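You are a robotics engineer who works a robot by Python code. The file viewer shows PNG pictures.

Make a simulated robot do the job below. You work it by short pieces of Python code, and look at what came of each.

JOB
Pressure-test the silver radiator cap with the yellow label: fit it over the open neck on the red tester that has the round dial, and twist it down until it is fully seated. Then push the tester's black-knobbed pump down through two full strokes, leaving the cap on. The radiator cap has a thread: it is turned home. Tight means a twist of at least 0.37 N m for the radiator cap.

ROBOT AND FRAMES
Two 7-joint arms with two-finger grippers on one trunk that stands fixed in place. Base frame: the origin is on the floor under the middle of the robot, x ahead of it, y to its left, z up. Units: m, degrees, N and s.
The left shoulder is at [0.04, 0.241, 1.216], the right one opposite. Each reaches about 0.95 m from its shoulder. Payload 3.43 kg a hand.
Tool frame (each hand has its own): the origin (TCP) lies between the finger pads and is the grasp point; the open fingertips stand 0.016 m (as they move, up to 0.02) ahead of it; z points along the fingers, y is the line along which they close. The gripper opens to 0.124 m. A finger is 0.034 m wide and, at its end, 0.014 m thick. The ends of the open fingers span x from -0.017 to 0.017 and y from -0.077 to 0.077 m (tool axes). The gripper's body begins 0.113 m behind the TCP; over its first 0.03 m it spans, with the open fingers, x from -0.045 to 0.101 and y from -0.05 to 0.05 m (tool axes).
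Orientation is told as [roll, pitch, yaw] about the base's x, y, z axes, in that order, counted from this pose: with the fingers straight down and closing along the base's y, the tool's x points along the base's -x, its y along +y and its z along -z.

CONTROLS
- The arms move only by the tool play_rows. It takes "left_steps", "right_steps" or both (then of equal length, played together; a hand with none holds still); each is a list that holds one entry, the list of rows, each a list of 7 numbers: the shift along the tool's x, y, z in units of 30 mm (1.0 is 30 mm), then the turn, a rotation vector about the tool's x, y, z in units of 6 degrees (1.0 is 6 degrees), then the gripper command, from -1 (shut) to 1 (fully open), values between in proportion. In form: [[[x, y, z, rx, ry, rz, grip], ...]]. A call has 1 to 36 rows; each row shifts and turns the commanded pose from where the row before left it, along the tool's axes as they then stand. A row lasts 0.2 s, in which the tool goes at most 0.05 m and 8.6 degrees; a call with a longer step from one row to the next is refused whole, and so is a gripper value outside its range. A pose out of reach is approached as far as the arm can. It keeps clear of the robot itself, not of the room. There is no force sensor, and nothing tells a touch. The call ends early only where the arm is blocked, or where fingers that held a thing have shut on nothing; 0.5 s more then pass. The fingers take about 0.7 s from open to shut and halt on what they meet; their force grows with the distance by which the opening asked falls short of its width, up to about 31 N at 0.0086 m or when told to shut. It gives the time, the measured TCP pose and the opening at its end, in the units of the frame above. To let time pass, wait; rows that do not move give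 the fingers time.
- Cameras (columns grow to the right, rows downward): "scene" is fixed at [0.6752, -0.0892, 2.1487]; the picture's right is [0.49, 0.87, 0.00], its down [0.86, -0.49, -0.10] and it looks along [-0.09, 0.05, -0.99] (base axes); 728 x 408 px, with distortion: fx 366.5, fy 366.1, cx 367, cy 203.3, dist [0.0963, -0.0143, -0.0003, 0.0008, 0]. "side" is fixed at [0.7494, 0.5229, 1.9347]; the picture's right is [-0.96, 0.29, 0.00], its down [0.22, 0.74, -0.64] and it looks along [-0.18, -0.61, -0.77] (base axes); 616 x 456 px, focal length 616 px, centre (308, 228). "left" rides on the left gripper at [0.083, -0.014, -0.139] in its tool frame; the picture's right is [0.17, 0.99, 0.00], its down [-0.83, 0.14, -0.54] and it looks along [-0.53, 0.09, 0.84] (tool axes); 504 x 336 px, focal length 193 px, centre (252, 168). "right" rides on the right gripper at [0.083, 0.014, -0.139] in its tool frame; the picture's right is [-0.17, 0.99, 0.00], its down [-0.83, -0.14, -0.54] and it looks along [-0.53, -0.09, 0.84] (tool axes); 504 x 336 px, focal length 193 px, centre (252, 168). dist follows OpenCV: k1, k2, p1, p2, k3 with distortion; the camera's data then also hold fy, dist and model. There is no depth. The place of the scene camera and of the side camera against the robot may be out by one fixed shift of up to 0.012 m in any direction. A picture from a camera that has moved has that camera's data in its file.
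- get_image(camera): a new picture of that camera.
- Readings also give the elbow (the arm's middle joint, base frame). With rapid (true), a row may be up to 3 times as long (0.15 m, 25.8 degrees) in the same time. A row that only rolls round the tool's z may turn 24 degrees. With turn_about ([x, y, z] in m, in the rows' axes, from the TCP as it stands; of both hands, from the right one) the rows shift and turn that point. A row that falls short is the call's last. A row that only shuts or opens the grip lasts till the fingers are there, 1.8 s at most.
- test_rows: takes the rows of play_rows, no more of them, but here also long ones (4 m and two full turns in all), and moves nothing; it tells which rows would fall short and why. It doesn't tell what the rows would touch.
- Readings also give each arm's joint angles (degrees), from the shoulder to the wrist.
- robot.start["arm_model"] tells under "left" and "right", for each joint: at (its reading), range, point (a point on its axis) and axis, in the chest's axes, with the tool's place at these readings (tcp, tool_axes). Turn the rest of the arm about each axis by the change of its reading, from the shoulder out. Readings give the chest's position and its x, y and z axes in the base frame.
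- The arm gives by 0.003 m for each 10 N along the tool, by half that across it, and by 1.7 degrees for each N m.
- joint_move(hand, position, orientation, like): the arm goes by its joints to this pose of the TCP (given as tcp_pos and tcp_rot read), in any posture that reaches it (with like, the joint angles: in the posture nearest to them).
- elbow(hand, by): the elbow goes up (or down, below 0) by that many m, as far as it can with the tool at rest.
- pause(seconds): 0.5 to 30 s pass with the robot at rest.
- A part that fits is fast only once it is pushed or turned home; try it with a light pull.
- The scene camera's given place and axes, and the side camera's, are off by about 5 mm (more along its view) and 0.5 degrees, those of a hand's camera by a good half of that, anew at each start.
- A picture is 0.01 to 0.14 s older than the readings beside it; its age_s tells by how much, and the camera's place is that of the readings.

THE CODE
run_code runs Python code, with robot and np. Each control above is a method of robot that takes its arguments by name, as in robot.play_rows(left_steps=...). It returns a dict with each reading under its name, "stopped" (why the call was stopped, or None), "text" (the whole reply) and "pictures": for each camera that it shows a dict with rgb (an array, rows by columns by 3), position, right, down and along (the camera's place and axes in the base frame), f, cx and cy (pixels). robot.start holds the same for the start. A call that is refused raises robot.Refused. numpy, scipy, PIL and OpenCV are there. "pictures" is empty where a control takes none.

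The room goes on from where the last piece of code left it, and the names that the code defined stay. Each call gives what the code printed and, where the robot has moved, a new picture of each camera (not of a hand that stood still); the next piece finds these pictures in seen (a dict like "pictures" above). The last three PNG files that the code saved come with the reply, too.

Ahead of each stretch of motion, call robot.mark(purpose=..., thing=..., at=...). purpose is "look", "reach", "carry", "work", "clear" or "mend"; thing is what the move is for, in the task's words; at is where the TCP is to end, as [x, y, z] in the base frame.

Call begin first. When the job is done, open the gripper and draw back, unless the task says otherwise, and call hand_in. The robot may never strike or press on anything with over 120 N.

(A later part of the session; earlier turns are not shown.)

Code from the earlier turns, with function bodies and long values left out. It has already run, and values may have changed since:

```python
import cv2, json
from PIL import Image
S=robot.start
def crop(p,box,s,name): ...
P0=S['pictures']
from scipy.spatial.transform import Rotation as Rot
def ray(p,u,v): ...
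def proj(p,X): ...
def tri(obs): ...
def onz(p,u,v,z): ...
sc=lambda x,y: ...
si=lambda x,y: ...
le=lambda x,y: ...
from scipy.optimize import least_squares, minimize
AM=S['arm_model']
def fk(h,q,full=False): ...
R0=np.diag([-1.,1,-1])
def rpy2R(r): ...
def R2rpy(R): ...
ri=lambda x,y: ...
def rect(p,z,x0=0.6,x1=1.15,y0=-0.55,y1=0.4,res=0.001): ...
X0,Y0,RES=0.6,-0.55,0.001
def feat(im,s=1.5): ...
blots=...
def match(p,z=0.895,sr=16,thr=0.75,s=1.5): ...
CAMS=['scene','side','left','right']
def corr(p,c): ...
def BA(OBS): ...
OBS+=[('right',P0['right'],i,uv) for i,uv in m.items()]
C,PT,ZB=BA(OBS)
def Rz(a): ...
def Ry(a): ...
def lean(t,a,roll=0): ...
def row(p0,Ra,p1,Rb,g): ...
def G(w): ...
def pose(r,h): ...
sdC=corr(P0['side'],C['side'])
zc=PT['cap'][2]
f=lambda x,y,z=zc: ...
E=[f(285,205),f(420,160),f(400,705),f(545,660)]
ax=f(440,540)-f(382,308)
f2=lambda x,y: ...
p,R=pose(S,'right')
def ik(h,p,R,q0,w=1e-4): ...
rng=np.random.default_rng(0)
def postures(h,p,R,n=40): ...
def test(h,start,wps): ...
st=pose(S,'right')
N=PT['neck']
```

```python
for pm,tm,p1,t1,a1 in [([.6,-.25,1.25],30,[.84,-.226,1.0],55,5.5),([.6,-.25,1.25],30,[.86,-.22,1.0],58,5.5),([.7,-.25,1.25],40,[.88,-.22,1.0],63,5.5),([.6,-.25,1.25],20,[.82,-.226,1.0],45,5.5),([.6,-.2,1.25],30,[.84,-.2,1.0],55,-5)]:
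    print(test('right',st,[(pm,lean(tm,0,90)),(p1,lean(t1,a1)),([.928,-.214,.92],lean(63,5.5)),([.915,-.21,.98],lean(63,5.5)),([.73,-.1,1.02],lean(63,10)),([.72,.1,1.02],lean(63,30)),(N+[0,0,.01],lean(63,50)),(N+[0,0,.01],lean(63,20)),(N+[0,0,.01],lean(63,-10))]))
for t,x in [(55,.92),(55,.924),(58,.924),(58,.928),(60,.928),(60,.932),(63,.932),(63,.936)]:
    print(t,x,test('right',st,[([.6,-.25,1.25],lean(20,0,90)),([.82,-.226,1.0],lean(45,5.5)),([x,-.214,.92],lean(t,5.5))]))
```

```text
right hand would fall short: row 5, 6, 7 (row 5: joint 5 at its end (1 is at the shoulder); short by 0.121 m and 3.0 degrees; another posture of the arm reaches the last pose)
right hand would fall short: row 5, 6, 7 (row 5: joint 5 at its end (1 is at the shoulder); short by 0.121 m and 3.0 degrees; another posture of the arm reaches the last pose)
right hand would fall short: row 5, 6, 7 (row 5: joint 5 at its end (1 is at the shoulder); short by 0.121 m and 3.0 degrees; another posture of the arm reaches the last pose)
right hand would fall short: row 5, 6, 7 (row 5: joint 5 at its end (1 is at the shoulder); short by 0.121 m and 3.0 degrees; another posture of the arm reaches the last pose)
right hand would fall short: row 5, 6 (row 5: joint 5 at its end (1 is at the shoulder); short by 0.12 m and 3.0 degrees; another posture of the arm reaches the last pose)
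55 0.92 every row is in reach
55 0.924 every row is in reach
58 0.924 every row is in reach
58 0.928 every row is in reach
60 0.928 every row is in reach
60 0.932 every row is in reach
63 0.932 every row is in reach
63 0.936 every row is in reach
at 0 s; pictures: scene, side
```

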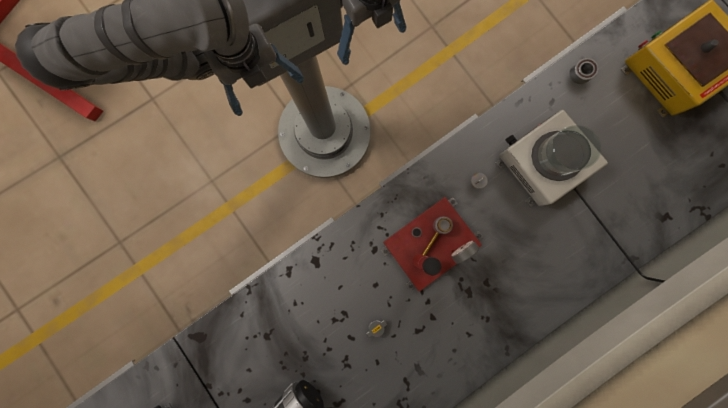

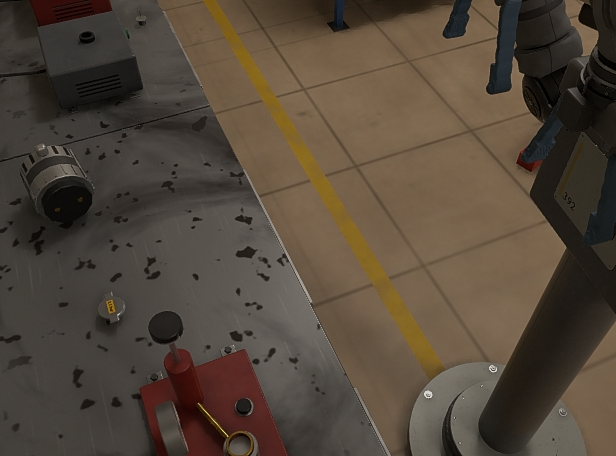

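```python
def testq(*a):
    return test(*a)
base=[([.6,-.25,1.25],lean(30,0,90)),([.86,-.22,1.0],lean(58,5.5)),([.930,-.214,.92],lean(61,5.5)),([.92,-.21,.97],lean(61,5.5))]
for a5,t5,a6 in [(30,61,55),(35,55,60),(40,61,65),(25,50,55)]:
    print(a5,t5,a6,test('right',st,base+[([.76,-.1,1.02],lean(t5,a5)),([.70,0,1.03],lean(t5,(a5+a6)/2+5)),([.73,.1,1.03],lean(61,a6)),(N+[0,0,.01],lean(61,70))]+[(N+[0,0,.01],lean(61,a)) for a in (50,40,30,20,10,0,-10)]))
stL=pose(S,'left')
for roll in (0,180):
  for t in (15,25,35):
    for sg in ((1,-1) if roll==0 else (1,)):
      mid=[([.55,.15,1.25],lean(t/2,25,90*sg if roll==0 else 180))]
      print(roll,t,sg,test('left',stL,mid+[(N+[-.03,-.02,.1],lean(t,50,roll))]+[(N+[0,0,.01],lean(t,a,roll)) for a in (50,30,10,-10,-30,-50,-70)]))
```

```text
30 61 55 every row is in reach
35 55 60 every row is in reach
40 61 65 every row is in reach
25 50 55 every row is in reach
0 15 1 left hand would fall short: row 1, 2, 3, 4, 5, 6 (row 1: joint 7 at its end (1 is at the shoulder); short by 0.242 m and 59.0 degrees; another posture of the arm reaches the last pose)
0 15 -1 every row is in reach
0 25 1 left hand would fall short: row 1, 2, 3, 4, 5, 6 (row 1: joint 7 at its end (1 is at the shoulder); short by 0.244 m and 59.0 degrees; another posture of the arm reaches the last pose)
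0 25 -1 every row is in reach
0 35 1 left hand would fall short: row 1, 2, 3, 4, 5, 6 (row 1: joint 7 at its end (1 is at the shoulder); short by 0.246 m and 60.0 degrees; another posture of the arm reaches the last pose)
0 35 -1 every row is in reach
180 15 1 left hand would fall short: row 6, 7, 8, 9 (row 6: joint 7 at its end (1 is at the shoulder); short by 0.0 m and 5.0 degrees; another posture of the arm reaches the last pose)
180 25 1 left hand would fall short: row 7, 8, 9 (row 7: joint 7 at its end (1 is at the shoulder); short by 0.0 m and 12.0 degrees; another posture of the arm reaches the last pose)
180 35 1 left hand would fall short: row 8, 9 (row 8: joint 7 at its end (1 is at the shoulder); short by 0.0 m and 21.0 degrees; another posture of the arm reaches the last pose)
at 0 s; pictures: scene, side
```

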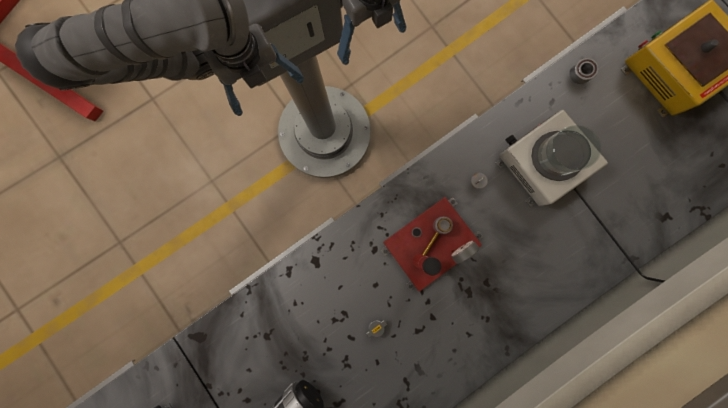

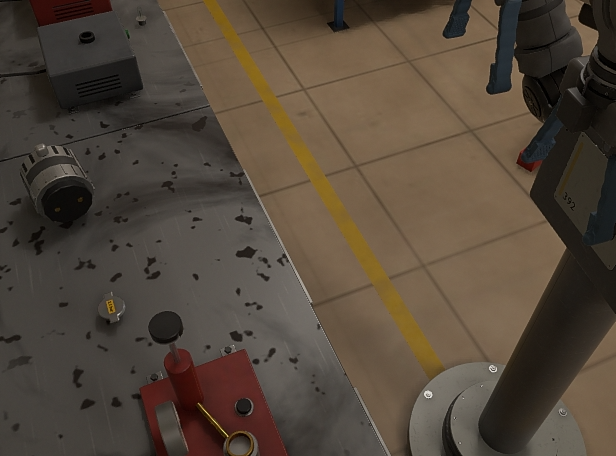

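```python
from scipy.interpolate import PchipInterpolator, CubicSpline
CMD={'left':pose(S,'left'),'right':pose(S,'right')}
LAST=S
def plan(h,keys,w0,w1=None,dp=.04,da=7.5,start=None,ease=2):
    """keys: rows of x,y,z,lean,azimuth,roll (first = about the present pose)."""
    K=np.array(keys,float);w1=w0 if w1 is None else w1
    def cost(a,b): return max(np.linalg.norm(a[:3]-b[:3])/dp,np.degrees(Rot.from_matrix(lean(*a[3:]).T@lean(*b[3:])).magnitude())/da)
    u=np.r_[0,np.cumsum([cost(a,b)+1e-6 for a,b in zip(K,K[1:])])]
    sp=PchipInterpolator(u,K);uu=np.linspace(0,u[-1],200);D=sp(uu)
    c=np.r_[0,np.cumsum([cost(a,b)+1e-9 for a,b in zip(D,D[1:])])]
    n=int(np.ceil(c[-1]))+ease
    v=np.array([min(1,(i+1)/(ease+1),(n-i)/(ease+1)) for i in range(n)]);s=np.cumsum(v)/v.sum()
    p,R=start or CMD[h];rows=[]
    for si_ in s:
        k=sp(np.interp(si_*c[-1],c,uu));B=lean(*k[3:])
        rows.append(row(p,R,k[:3],B,G(w0+(w1-w0)*si_)));p,R=k[:3],B
    return rows,(p,R)
def tal(R):
    z=R[:,2];t=np.degrees(np.arccos(-z[2]));y=R[:,1]
    return np.round([t,np.degrees(np.arctan2(y[0],-y[1])),np.degrees(np.arcsin(y[2]))],2)
def rep(r,h):
    p,R=pose(r,h);print(r['time_s'],r['stopped'],h,p,'lean,az,ytilt',tal(R),'w',r[h+'_width'],'q',r[h+'_joint angles'])
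    print('   err mm',((p-CMD[h][0])*1000).round(1),'deg',np.degrees(Rot.from_matrix(R@CMD[h][1].T).as_rotvec()).round(2))
def play(h,pl,check=True):
    global LAST
    rows,end=pl
    if check:
        t=robot.test_rows(**{h+'_steps':[rows]})['text']
        if 'every row' not in t: print('NOT PLAYED',t);return None
    r=robot.play_rows(**{h+'_steps':[rows]});CMD[h]=end;LAST=r;rep(r,h);return r
pl=plan('right',[[.318,-.12,1.428,0,0,180],[.62,-.24,1.27,28,2,80],[.86,-.22,1.0,57,5.5,0]],.124,.105,da=8)
print(len(pl[0]))
robot.mark(purpose='reach',thing='silver radiator cap',at=[.86,-.22,1.0])
r=play('right',pl)
if r: print(r['text']);P1=r['pictures']
```

```text
26
6.2 None right [ 0.8606 -0.2224  0.9993] lean,az,ytilt [57.    5.56  0.22] w 0.1046 q [81.4, 31.3, -88.3, 65.8, -148.3, 44.8, 39.3]
   err mm [ 0.6 -2.4 -0.7] deg [-0.22 -0.02  0.06]
time_s: 6.2
left_tcp_pos: [0.317, 0.124, 1.3971]
left_tcp_rot: [-0.2, 0.0, 0.1]
left_width: 0.124
left_joint angles: [147.5, 31.4, -90.7, 94.1, -95.2, 147.1, -165.4]
left_elbow: [0.2178, 0.4079, 1.4934]
right_tcp_pos: [0.8606, -0.2224, 0.9993]
right_tcp_rot: [0.4, 57.0, -174.1]
right_width: 0.1046
right_joint angles: [81.4, 31.3, -88.3, 65.8, -148.3, 44.8, 39.3]
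right_elbow: [0.3653, -0.4069, 1.1671]
right joints allow a turn about the tool's z of: [160.0, -260.0]
chest position: [0.0008, 0.0, 1.2158]
chest axes: [[1.0, 0.0, 0.0], [0.0, 1.0, 0.0], [0.0, 0.0, 1.0]]
at 6 s; pictures: scene, right, side
```

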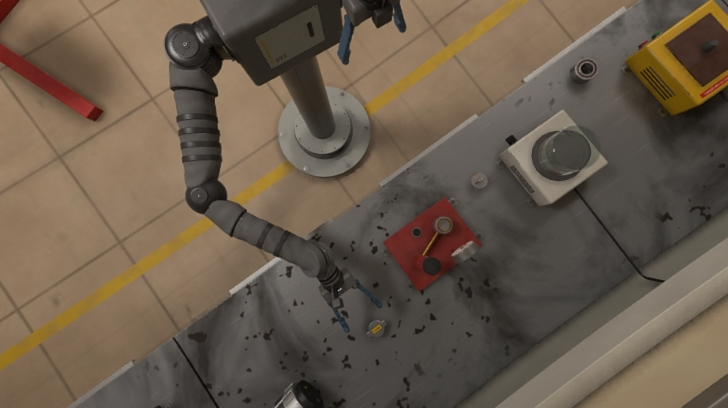

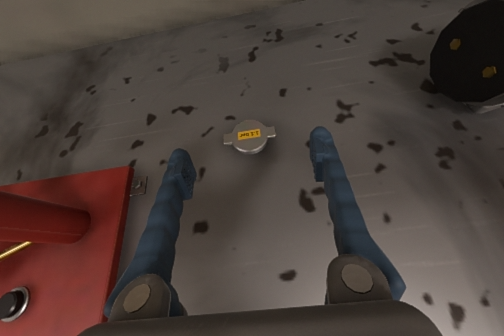

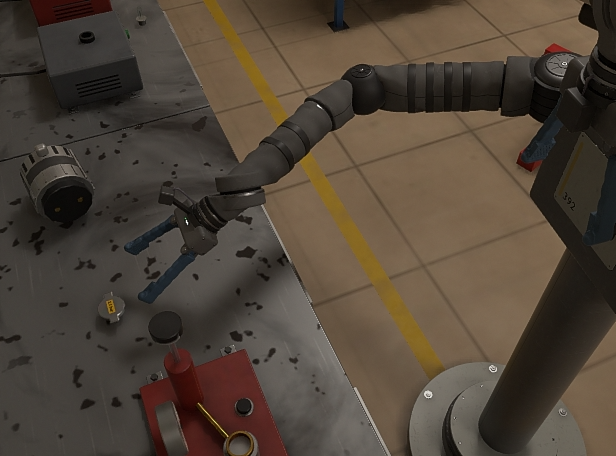

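```python
m=match(P1['right'],sr=24);print(len(m));OBS+=[('right',P1['right'],i,uv) for i,uv in m.items()]
def label(p,box):
    a=p['rgb'][box[1]:box[3],box[0]:box[2]].astype(np.float32);s=8
    a=cv2.resize(a,None,fx=s,fy=s,interpolation=cv2.INTER_CUBIC);y=(a[...,0]+a[...,1])/2-a[...,2]
    mk=(y>(np.percentile(y,99.5)+np.median(y))/2).astype(np.uint8)
    pts=cv2.convexHull(cv2.findNonZero(mk));M=cv2.moments(pts)
    return np.array([box[0]+(M['m10']/M['m00']+.5)/s-.5,box[1]+(M['m01']/M['m00']+.5)/s-.5]),(pts[:,0]+.5)/s-.5+box[:2]
OBS=[o for o in OBS if o[2]!='cap']
for n,p,b in [('right',P1['right'],(225,120,275,150)),('side',P0['side'],(98,293,124,320)),('scene',P0['scene'],(366,319,388,339)),('right',P0['right'],(245,213,262,227))]:
    uv=label(p,b)[0];print(uv);OBS.append((n,p,'cap',uv))
C,PT,ZB=BA(OBS)
crop(P1['right'],(212,108,288,168),14,'a.png')
crop(P1['right'],(0,150,170,336),5,'b.png')
crop(P1['side'],(90,160,290,340),5,'c.png')
```

```text
Traceback (most recent call last):
  File "code13", line 2, in <module>
    m=match(P1['right'],sr=24);print(len(m));OBS+=[('right',P1['right'],i,uv) for i,uv in m.items()]
            ~~^^^^^^^^^
KeyError: 'right'
at 6 s; pictures: none, as the robot has not moved
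```

```python
print(seen.keys());P1=dict(seen)
m=match(P1['right'],sr=24);print(len(m));OBS+=[('right',P1['right'],i,uv) for i,uv in m.items()]
def label(p,box):
    a=p['rgb'][box[1]:box[3],box[0]:box[2]].astype(np.float32);s=8
    a=cv2.resize(a,None,fx=s,fy=s,interpolation=cv2.INTER_CUBIC);y=(a[...,0]+a[...,1])/2-a[...,2]
    mk=(y>(np.percentile(y,99.5)+np.median(y))/2).astype(np.uint8)
    pts=cv2.convexHull(cv2.findNonZero(mk));M=cv2.moments(pts)
    return np.array([box[0]+(M['m10']/M['m00']+.5)/s-.5,box[1]+(M['m01']/M['m00']+.5)/s-.5]),(pts[:,0]+.5)/s-.5+box[:2]
OBS=[o for o in OBS if o[2]!='cap']
for n,p,b in [('right',P1['right'],(225,120,275,150)),('side',P0['side'],(98,293,124,320)),('scene',P0['scene'],(366,319,388,339)),('right',P0['right'],(245,213,262,227))]:
    uv=label(p,b)[0];print(uv);OBS.append((n,p,'cap',uv))
C,PT,ZB=BA(OBS)
crop(P1['right'],(212,108,288,168),14,'a.png')
crop(P1['right'],(0,150,170,336),5,'b.png')
crop(P1['side'],(90,160,290,340),5,'c.png')
```

```text
dict_keys(['scene', 'right', 'left', 'side'])
21
[248.55630426 133.94986194]
[110.33901796 306.11902613]
[376.11564678 328.60272311]
[253.2354252 219.6530022]
rms 0.37105394559576477 bench 0.901 0.0019
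scene [-0.3  1.8  3.4 -2.6 -1.8  2.8  3.9 -4.5  0.4]
side [-0.2 -1.3 -2.6  1.1 -1.3  6.3  3.9 -4.5  0.4]
left [-0.4  1.9  0.7 -1.1 -1.2 -3.8]
right [ 1.6  0.3 -1.1 -5.   6.8  1. ]
btn [0.736  0.0584 0.9232] [0.0013 0.0009 0.0025]
c1 [ 0.7089 -0.0525  0.9137] [0.0013 0.001  0.0025]
c2 [ 0.9067 -0.031   0.9127] [0.0015 0.001  0.0026]
c3 [0.6803 0.2038 0.9132] [0.002  0.0016 0.0043]
c4 [0.8801 0.2236 0.9132] [0.0023 0.0017 0.0042]
cap [ 0.9365 -0.211   0.9272] [0.0014 0.0006 0.0022]
knob [0.8208 0.0174 1.1677] [0.0014 0.0008 0.002 ]
neck [0.7564 0.141  0.9719] [0.0014 0.0011 0.0027]
at 6 s; pictures: a.png, b.png, c.png
```

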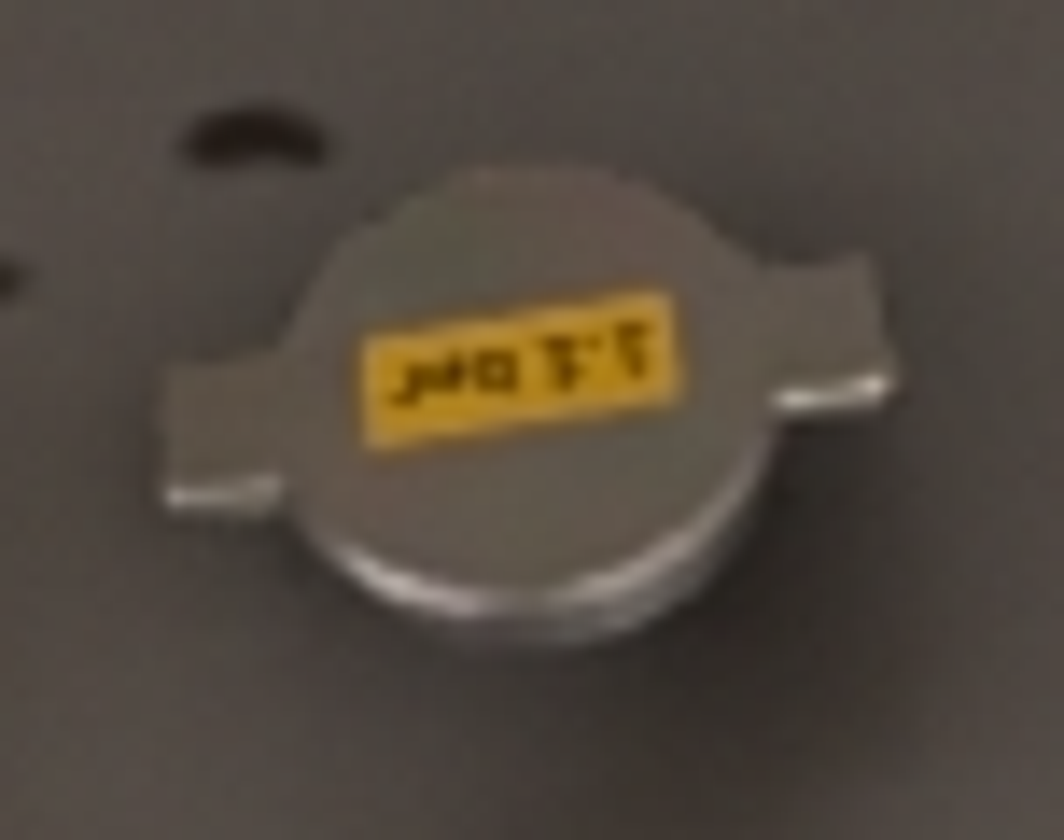

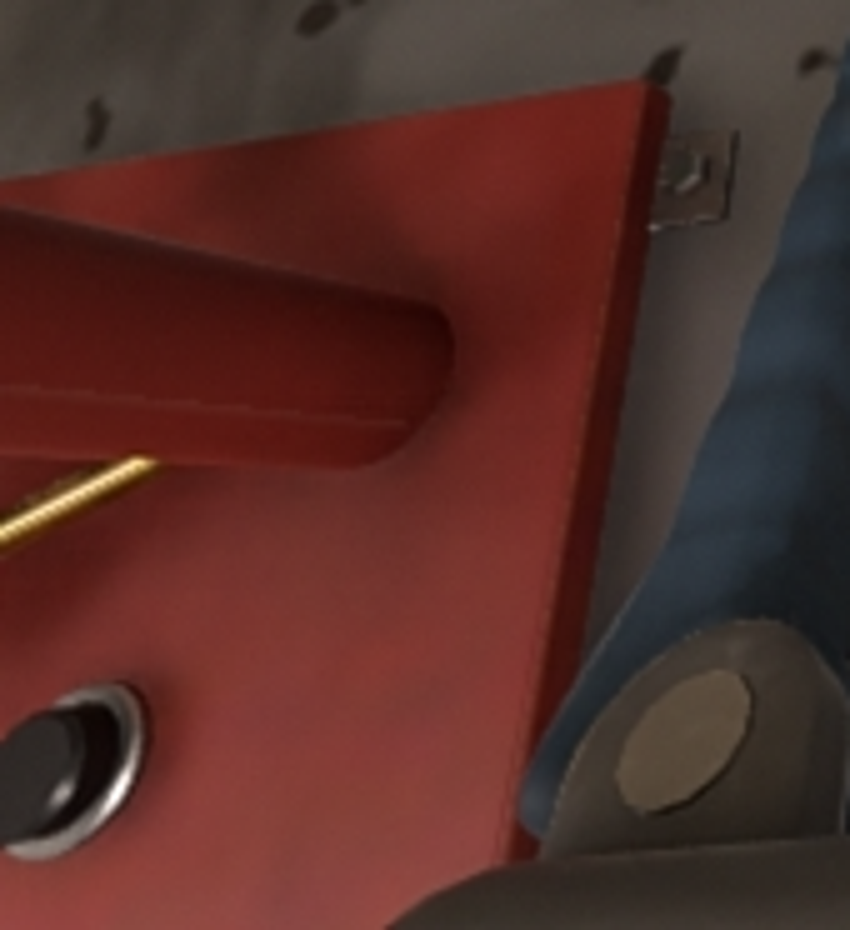

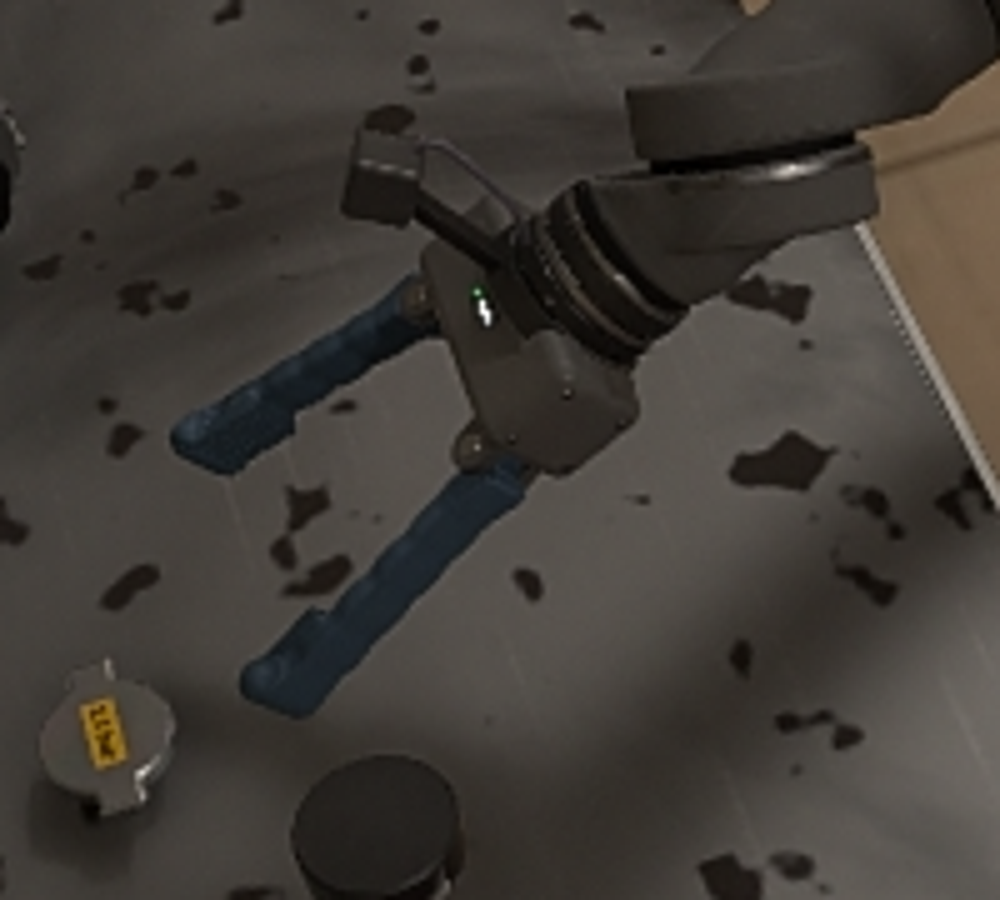

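```python
rc=corr(P1['right'],C['right']);zc=PT['cap'][2]
f=lambda x,y,z=zc-.0005:onz(rc,212+x/14-.5,108+y/14-.5,z)
E=np.array([f(160,366),f(165,487),f(868,255),f(893,372)]);ax=(E[0]+E[1]-E[2]-E[3])/2
print(E.mean(0),np.linalg.norm(ax),np.degrees(np.arctan2(ax[1],ax[0])),'dia',np.linalg.norm(f(520,160)-f(528,595)))
sdC=corr(P0['side'],C['side']);scC=corr(P0['scene'],C['scene']);lC=corr(P0['left'],C['left'])
print('pipe',tri([(scC,*sc(441,570)[1:]),(sdC,*si(590,668)[1:]),(lC,*le(295,293)[1:])]))
print('dial',tri([(scC,*sc(675,527)[1:]),(lC,*le(427,527)[1:])]))
print(fk('right',LAST['right_joint angles'])[0])
CMD['right']=pose(LAST,'right')
p=CMD['right'][0]
pl=plan('right',[[*p,57,5.5,0],[.915,-.213,.953,59.5,5.5,0],[.931,-.2115,.9305,60,5.5,0]],.105,.09,dp=.025)
robot.mark(purpose='reach',thing='silver radiator cap',at=[.931,-.2115,.9305])
r=play('right',pl)
```

```text
[ 0.93690636 -0.21080426  0.92670744] 0.07053050530592321 95.6773360712695 dia 0.05000725092667932
pipe (array([0.8098, 0.0366, 0.9343]), [0.0022, 0.0009, 0.0025])
dial (array([0.8321, 0.1306, 1.0718]), [0.0008, 0.0008])
[ 0.86103174 -0.22246415  0.99931004]
8.2 None right [ 0.9284 -0.2103  0.9299] lean,az,ytilt [59.9   5.47 -0.1 ] w 0.09 q [75.1, 10.3, -82.9, 23.5, -126.1, 22.8, 17.6]
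   err mm [-2.6  1.2 -0.6] deg [ 0.09  0.11 -0.03]
at 8 s; pictures: scene, right, side
```

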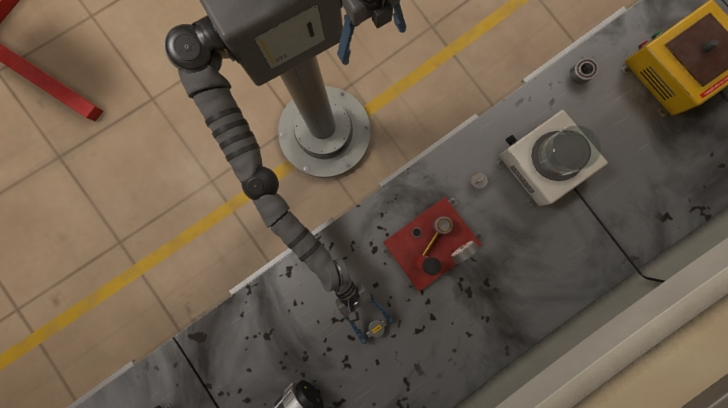

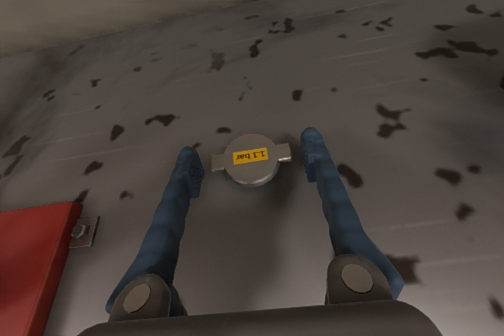

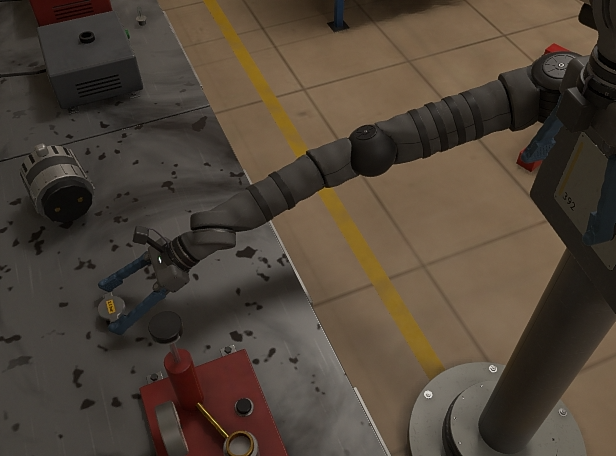

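```python
P2=dict(seen)
m=match(P2['right'],sr=24);print(len(m));OBS+=[('right',P2['right'],i,uv) for i,uv in m.items()]
OBS.append(('right',P2['right'],'cap',label(P2['right'],(225,140,278,172))[0]))
C,PT,ZB=BA(OBS)
p,R=pose(LAST,'right');print('cap in tool',R.T@(PT['cap']-p), fk('right',LAST['right_joint angles'])[0])
crop(P2['right'],(165,110,345,210),6,'a.png')
crop(P2['side'],(85,255,165,345),11,'b.png')
crop(P2['scene'],(340,295,400,350),15,'c.png')
```

```text
14
rms 0.5233099730091109 bench 0.9078 0.0021
scene [-0.   1.3  2.8 -2.8 -2.3  0.9 -0.4 -5.4  3.5]
side [ 0.8 -2.8 -2.5  1.5 -2.5  5.  -0.4 -5.4  3.5]
left [-0.7  1.7 -4.7 -1.  -1.9 -5.4]
right [ 1.   3.  -8.5 -2.3  6.1 -0.6]
btn [0.7312 0.0575 0.9302] [0.0013 0.0009 0.0026]
c1 [ 0.7043 -0.0532  0.9207] [0.0013 0.0009 0.0026]
c2 [ 0.9016 -0.0316  0.9195] [0.0013 0.0009 0.0027]
c3 [0.6754 0.2021 0.9203] [0.0019 0.0015 0.0043]
c4 [0.8746 0.2223 0.9199] [0.0022 0.0016 0.0043]
cap [ 0.9319 -0.2111  0.9337] [0.0013 0.0005 0.0023]
knob [0.8159 0.0168 1.174 ] [0.0013 0.0008 0.0022]
neck [0.7514 0.1398 0.9785] [0.0013 0.001  0.0029]
cap in tool [0.00500736 0.00116799 0.00098502] [ 0.92965847 -0.21102368  0.9302333 ]
at 8 s; pictures: a.png, b.png, c.png
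```

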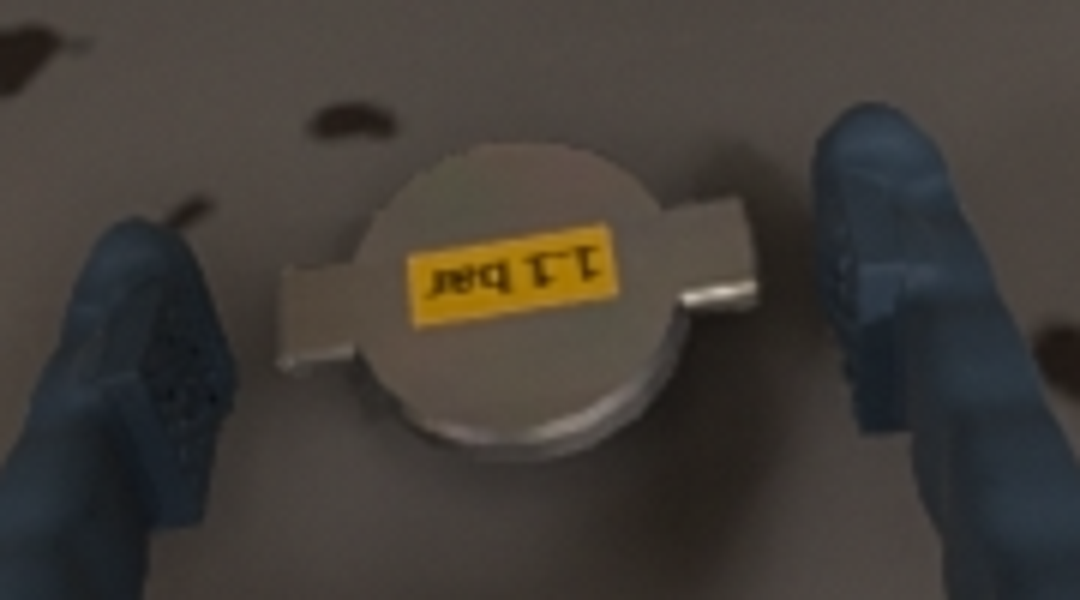

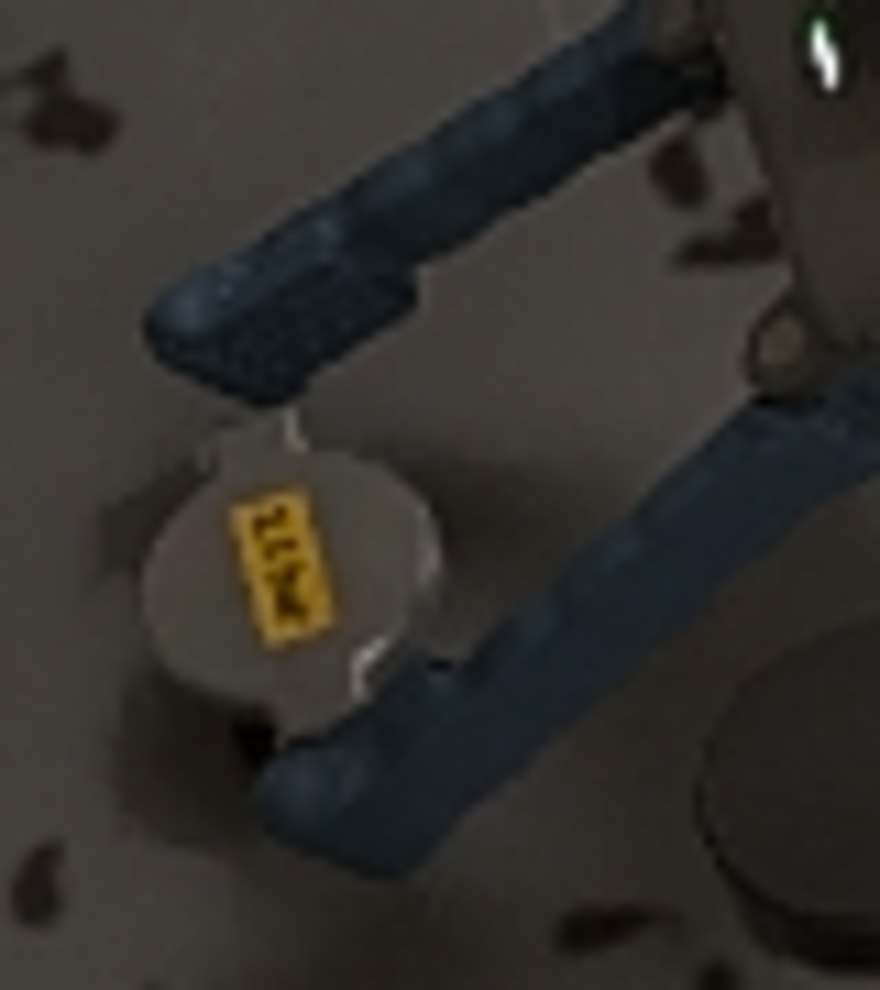

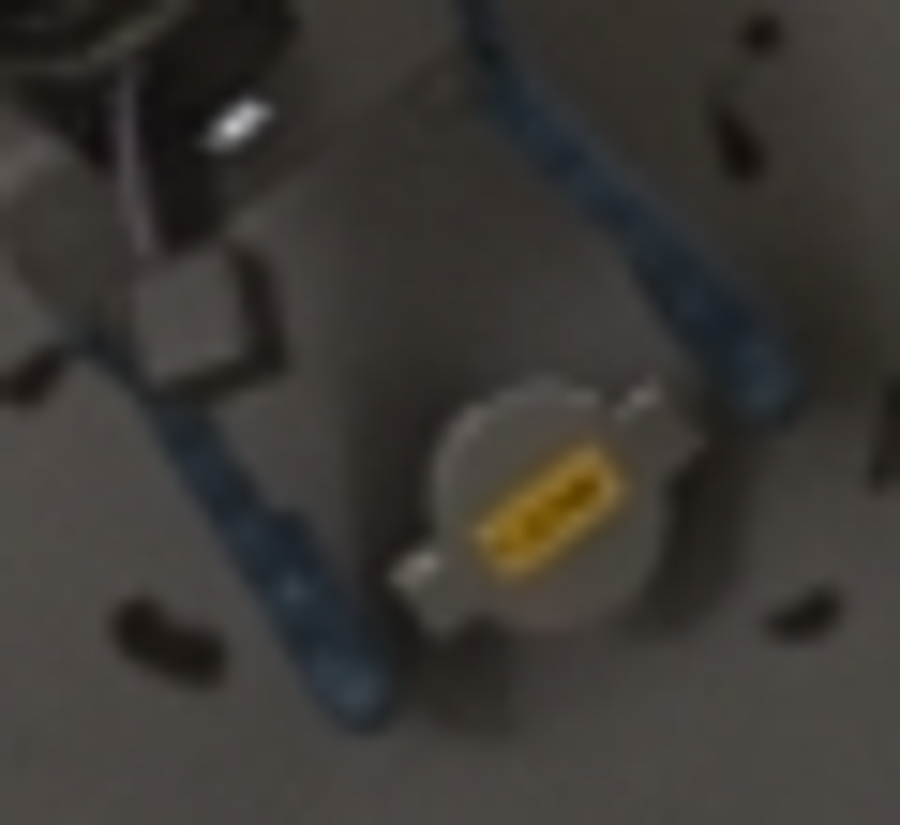

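```python
def BA(OBS,verbose=True):
    keys=sorted({o[2] for o in OBS},key=str);idx={};x=[0.]*27+[0.9]
    for k in keys:
        idx[k]=len(x)
        if isinstance(k,int): x+=[X0+blots[k][1]*RES,Y0+blots[k][0]*RES]
        else: x+=list(tri([(o[1],*o[3]) for o in OBS if o[2]==k])[0])
    groups={}
    for o in OBS: groups.setdefault(id(o[1]),[]).append(o)
    gi={}
    for k,g in groups.items():
        if g[0][0] in('left','right'): gi[k]=len(x);x+=[0.]*6
    def cc(x,n):
        i=CAMS.index(n);return np.r_[x[6*i:6*i+6],x[24:27]] if i<2 else x[6*i:6*i+6]
    def pt(x,k): return np.r_[x[idx[k]:idx[k]+2],x[27]] if isinstance(k,int) else x[idx[k]:idx[k]+3]
    def res(x):
        r=[]
        for k,g in groups.items():
            c=cc(x,g[0][0])
            if k in gi:
                d=x[gi[k]:gi[k]+6];c=c+d;r.append(d/np.array([.0008]*3+[.002]*3))
            q=corr(g[0][1],c)
            e=proj(q,np.array([pt(x,o[2]) for o in g]))-np.array([o[3] for o in g])
            r.append((e/np.array([0.2 if isinstance(o[2],int) else 0.35 for o in g])[:,None]).ravel())
        for i in range(4):
            s=1 if i<2 else .55
            r.append(x[6*i:6*i+6]/(s*np.array([.003,.003,.005,.006,.006,.006])))
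        r.append(x[24:27]/.005)
        return np.concatenate(r)
    s=least_squares(res,np.array(x),loss='soft_l1',f_scale=3,x_scale=.001)
    cov=np.linalg.inv(s.jac.T@s.jac);sd=np.sqrt(np.diag(cov))
    print('rms',np.sqrt(np.mean(s.fun**2)),'bench',s.x[27].round(4),sd[27].round(4))
    C={n:cc(s.x,n) for n in CAMS}
    for n in CAMS: print(n,(C[n]*1000).round(1))
    for k in gi: C[k]=C[groups[k][0][0]]+s.x[gi[k]:gi[k]+6]
    PT={k:pt(s.x,k) for k in keys}
    for k in keys:
        if not isinstance(k,int): print(k,PT[k].round(4),sd[idx[k]:idx[k]+3].round(4))
    return C,PT,s.x[27]
C,PT,ZB=BA(OBS)
p,R=pose(LAST,'right');p=(p+fk('right',LAST['right_joint angles'])[0])/2
print('cap in tool',R.T@(PT['cap']-p))
p1=p+[.002,-.0005,0]
rows=[row(p,R,p1,R,G(.082))]+[[0]*6+[G(w)] for w in (.075,.068,.058)]+[[0]*6+[-1]]
robot.mark(purpose='reach',thing='silver radiator cap',at=list(map(float,p1)))
r=play('right',(rows,(p1,R)))
```

```text
rms 0.4065832514078047 bench 0.9013 0.0019
scene [-0.   2.   3.5 -2.7 -2.2  1.6  3.7 -3.9  0.6]
side [ 0.1 -1.4 -2.7  1.1 -2.   5.4  3.7 -3.9  0.6]
left [-0.2  1.7  0.6 -0.6 -0.6 -3.7]
right [ 0.8  0.7 -1.1 -3.8  6.7  0.7]
btn [0.7359 0.0591 0.9236] [0.0014 0.001  0.0023]
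c1 [ 0.7089 -0.0519  0.9141] [0.0014 0.001  0.0023]
c2 [ 0.9067 -0.0302  0.9131] [0.0016 0.0011 0.0023]
c3 [0.6801 0.2042 0.9135] [0.0018 0.0015 0.0035]
c4 [0.8798 0.2243 0.9134] [0.0021 0.0016 0.0035]
cap [ 0.9368 -0.2102  0.9274] [0.0015 0.001  0.002 ]
knob [0.8208 0.018  1.168 ] [0.0015 0.001  0.0019]
neck [0.7562 0.1416 0.9722] [0.0015 0.0011 0.0024]
cap in tool [0.00161761 0.00026838 0.00801935]
10.4 None right [ 0.9306 -0.2114  0.9294] lean,az,ytilt [60.    5.36 -0.15] w 0.0719 q [75.1, 8.5, -81.4, 19.6, -121.5, 22.0, 11.6]
   err mm [-0.4 -0.2 -0.7] deg [ 0.06 -0.1  -0.11]
at 10 s; pictures: scene, right, side
```

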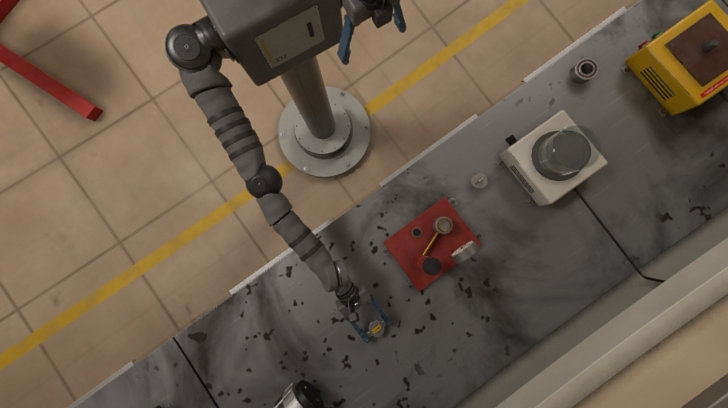

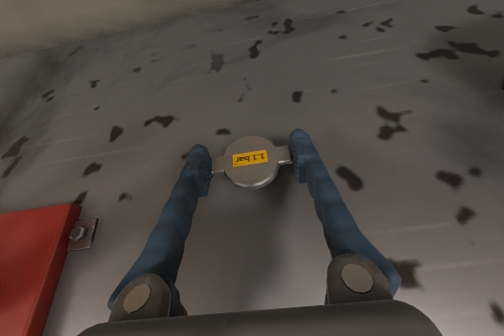

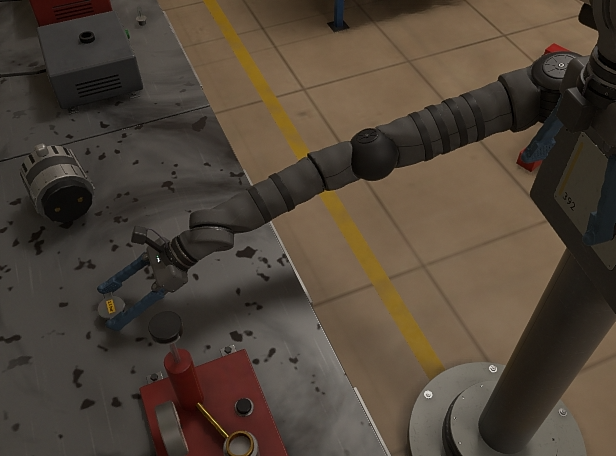

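```python
P3=dict(seen)
def meas(h):
    p,R=pose(LAST,h);a,B=fk(h,LAST[h+'_joint angles'])
    return (p+a)/2,Rot.from_matrix([R,B]).mean().as_matrix()
p,R=meas('right');CMD['right']=(p,R)
lab3=label(P3['right'],(225,140,278,175))[0]
capw=onz(corr(P3['right'],C['right']),*lab3,PT['cap'][2])
pp,RRr=pose(LAST,'right')
CT=RRr.T@(capw-pp);print('cap in tool',CT,R.T@(PT['cap']-p),lab3)
N=PT['neck'];AZ=68
tgt=np.r_[N[:2],1.033]-lean(60,AZ)@CT
pl=plan('right',[[*p,60,5.4,0],[.922,-.209,.965,60,6,0],[.77,-.105,1.025,60,30,0],[.715,.03,1.04,60,53,0],[*tgt,60,AZ,0]],0,dp=.035,da=6)
print(len(pl[0]),tgt)
robot.mark(purpose='carry',thing='silver radiator cap',at=list(map(float,tgt)))
r=play('right',pl)
```

```text
cap in tool [ 0.00148811 -0.00141553  0.0064972 ] [ 0.00097774 -0.00087566  0.00593104] [249.55921358 157.84192363]
17 [0.75515233 0.13519498 1.03495986]
14.4 None right [0.7551 0.1344 1.0346] lean,az,ytilt [59.8  67.92 -0.3 ] w 0.0719 q [81.7, 7.0, -82.0, 48.4, -74.5, 45.9, -57.4]
   err mm [-0.1 -0.8 -0.4] deg [-0.07  0.35 -0.08]
at 14 s; pictures: scene, right, side
```

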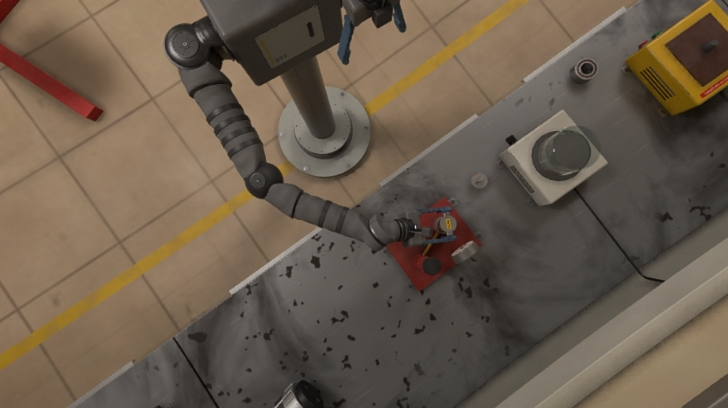

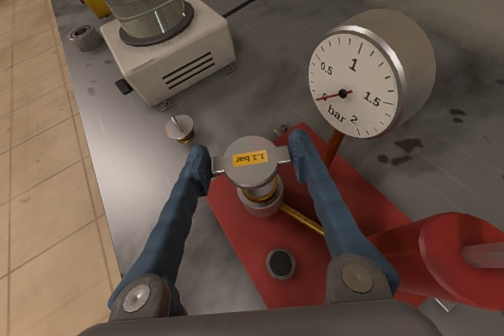

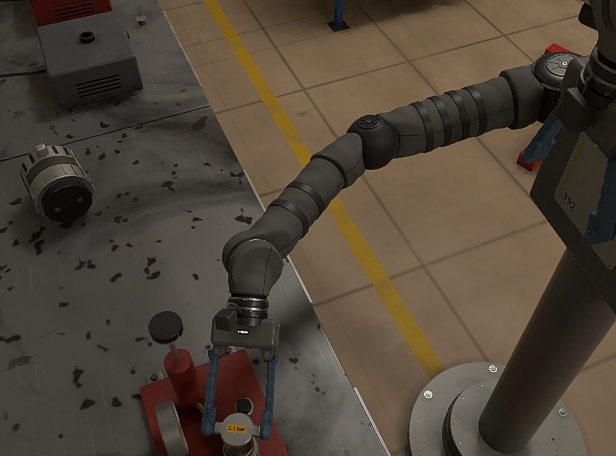

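```python
P4=dict(seen)
def circ(c,r,n=72): a=np.linspace(0,2*np.pi,n);return np.array(c)+np.c_[r*np.cos(a),r*np.sin(a),0*a]
def over(p,c,box,s,sets,name):
    im=np.array(Image.fromarray(p['rgb']).crop(box).resize(((box[2]-box[0])*s,(box[3]-box[1])*s),Image.BICUBIC))
    q=corr(p,c)
    for X,col in sets:
        for u in (proj(q,X)+.5-box[:2])*s: cv2.circle(im,tuple(int(round(a)) for a in u),1,col,-1)
    Image.fromarray(im).save(name)
p,R=pose(LAST,'right');cw=p+R@CT;print('cap by hand',cw)
l1=label(P4['right'],(225,140,278,172))[0];l2=label(P4['side'],(224,420,250,436))[0];l3=label(P4['scene'],(442,216,455,231))[0]
print(l1,l2,l3)
sdC=corr(P4['side'],C['side']);scC=corr(P4['scene'],C['scene'])
print('cap by fixed',tri([(sdC,*l2),(scC,*l3)]),'neck by fixed',tri([(sdC,*si(802,868)[1:]),(scC,*sc(568,390)[1:])]))
over(P4['right'],C['right'],(205,125,315,290),7,[(circ(N,.021),(0,255,0)),(circ(cw,.0255),(0,255,255)),(circ(PT['btn'],.012),(0,255,0))],'a.png')
crop(P4['right'],(228,165,292,225),16,'b.png')
crop(P4['side'],(195,395,280,456),12,'c.png')
```

```text
cap by hand [0.75617101 0.14083322 1.03262555]
[249.28898906 158.00238938] [236.46609444 428.1703908 ] [447.97746323 223.34668595]
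cap by fixed (array([0.7558, 0.1414, 1.033 ]), [0.0001, 0.0001]) neck by fixed (array([0.7566, 0.1417, 0.9735]), [0.0004, 0.0004])
at 14 s; pictures: a.png, b.png, c.png
```

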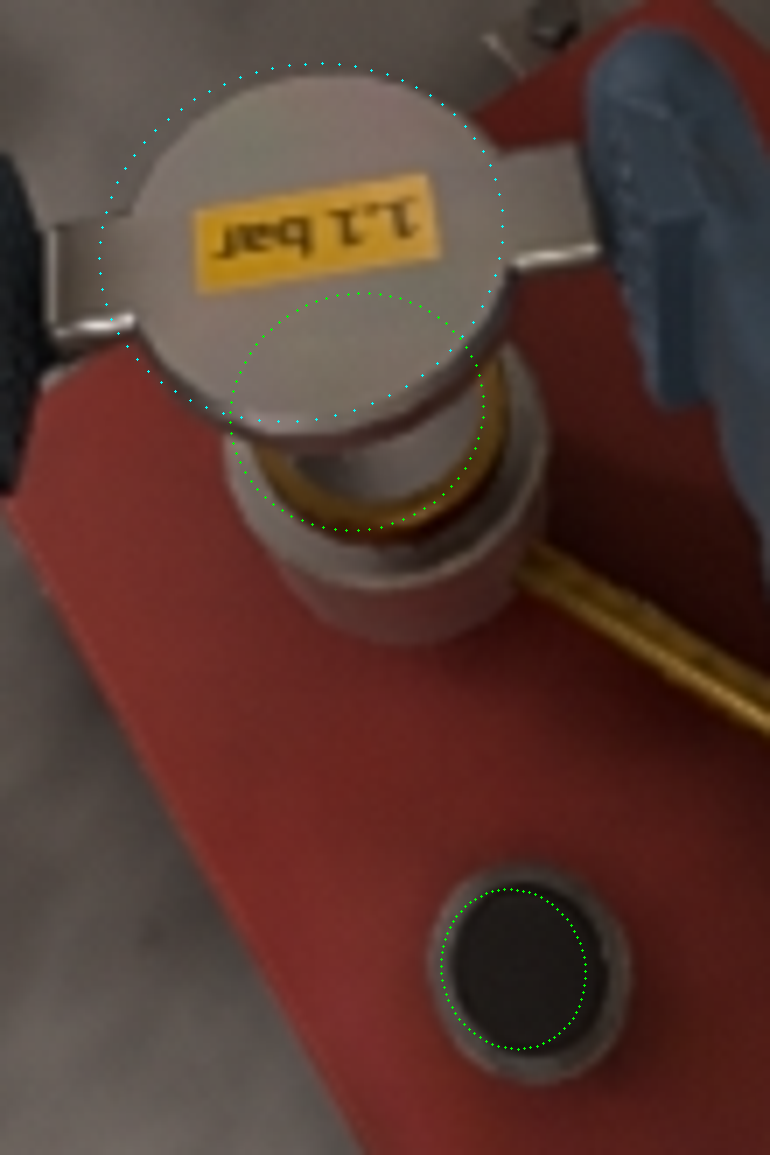

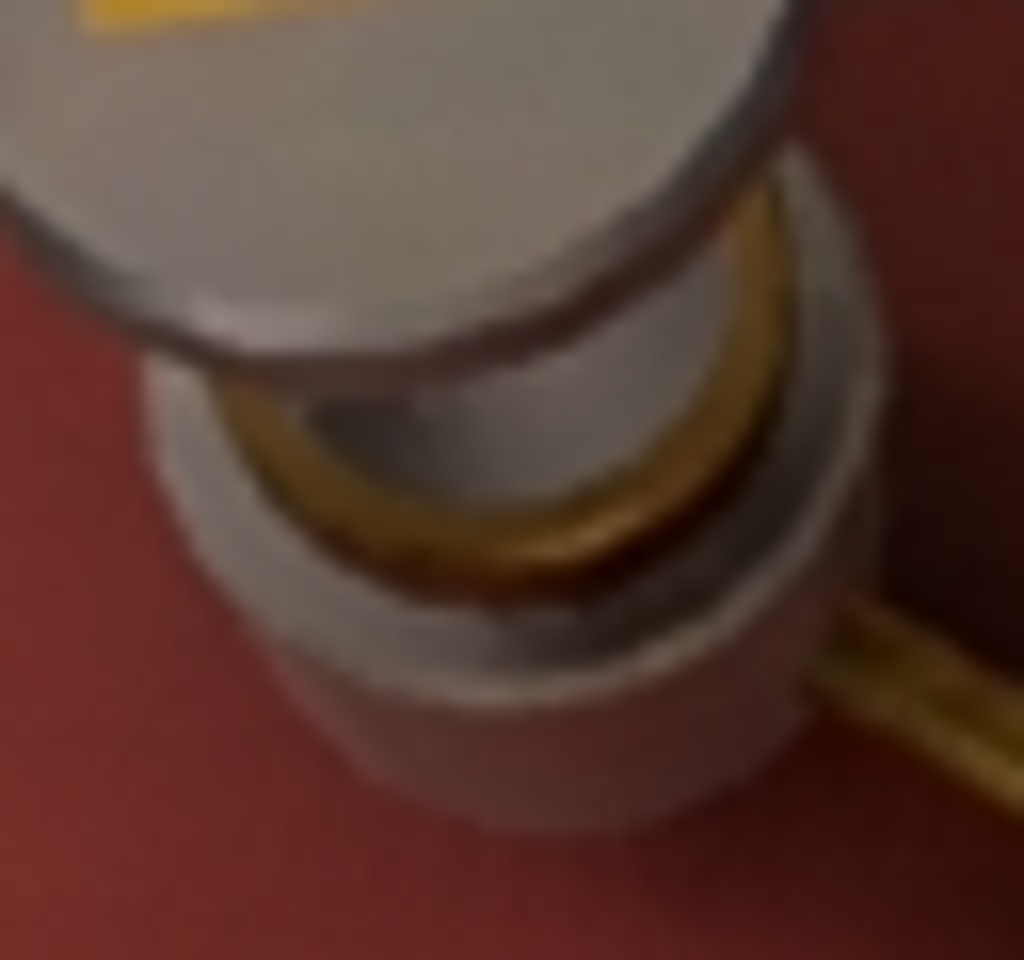

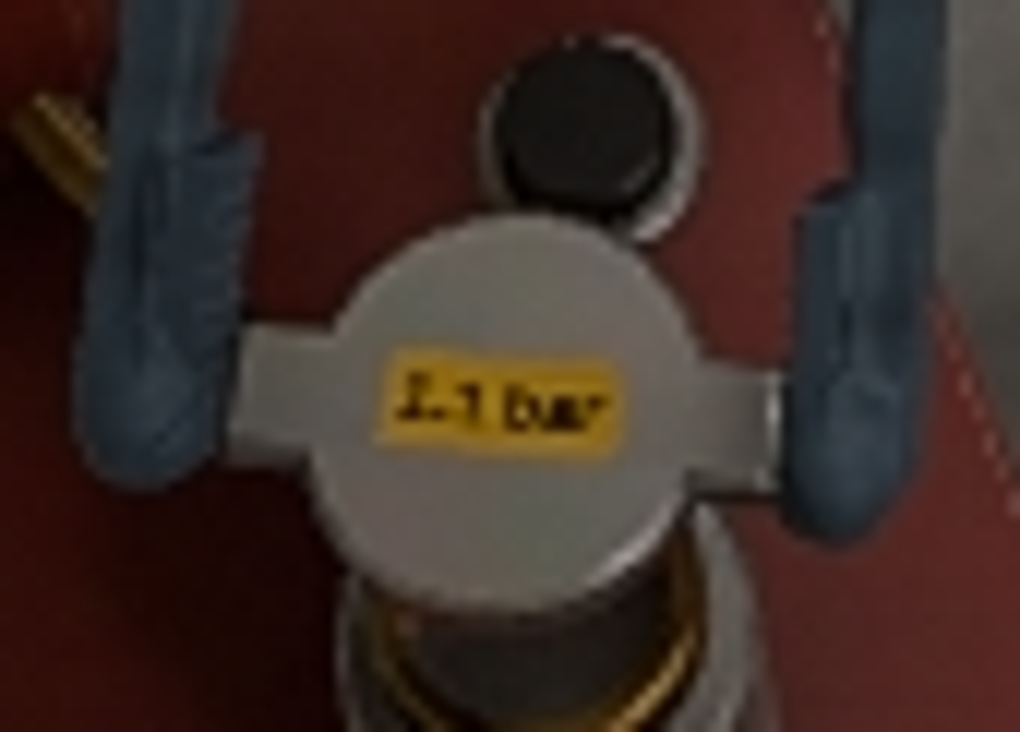

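```python
rc=corr(P4['right'],C['right'])
cw=onz(rc,*l1,1.033)
pts=np.array([onz(rc,228+x/16-.5,165+y/16-.5,.9728) for x,y in [(240,395),(290,465),(370,515),(470,540),(580,530),(670,475),(735,390),(760,300),(750,220)]])
s=least_squares(lambda c:np.hypot(*(pts[:,:2]-c[:2]).T)-c[2],[.756,.141,.02]);print('hand cam: neck',s.x,'cap',cw,'diff',s.x[:2]-cw[:2])
d=(s.x[:2]-cw[:2]+np.array([.0008,.0003]))/2
p,R=meas('right');CMD['right']=(p,R);print(p,tal(R))
CT=np.array([.0012,-.0005,.0064])
NC=(p+R@CT)[:2]+d;print('neck centre for the hand',NC,(p+R@CT))
def tcp(z,a): return np.r_[NC,z]-lean(60,a)@CT
pl=plan('right',[[*p,60,AZ,0],[*tcp(1.015,AZ),60,AZ,0],[*tcp(.989,AZ),60,AZ,0]],0,dp=.009,ease=1)
robot.mark(purpose='carry',thing='silver radiator cap',at=list(map(float,tcp(.989,AZ))))
r=play('right',pl);p,R=meas('right');print('cap',p+R@CT)
```

```text
hand cam: neck [0.7592319  0.14011461 0.01935381] cap [0.75763844 0.13898745 1.033     ] diff [0.00159347 0.00112716]
[0.75562924 0.13492653 1.03543343] [59.79 67.85 -0.28]
neck centre for the hand [0.75866625 0.14151446] [0.75746951 0.14080088 1.03325272]
16.0 None right [0.7569 0.1365 0.9914] lean,az,ytilt [60.2  68.44  0.15] w 0.0719 q [77.3, 5.4, -80.4, 44.9, -73.3, 44.8, -63.7]
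   err mm [0.1 0.9 0.2] deg [ 0.13 -0.21  0.44]
cap [0.75860786 0.14268577 0.9897382 ]
at 16 s; pictures: scene, right, side
```

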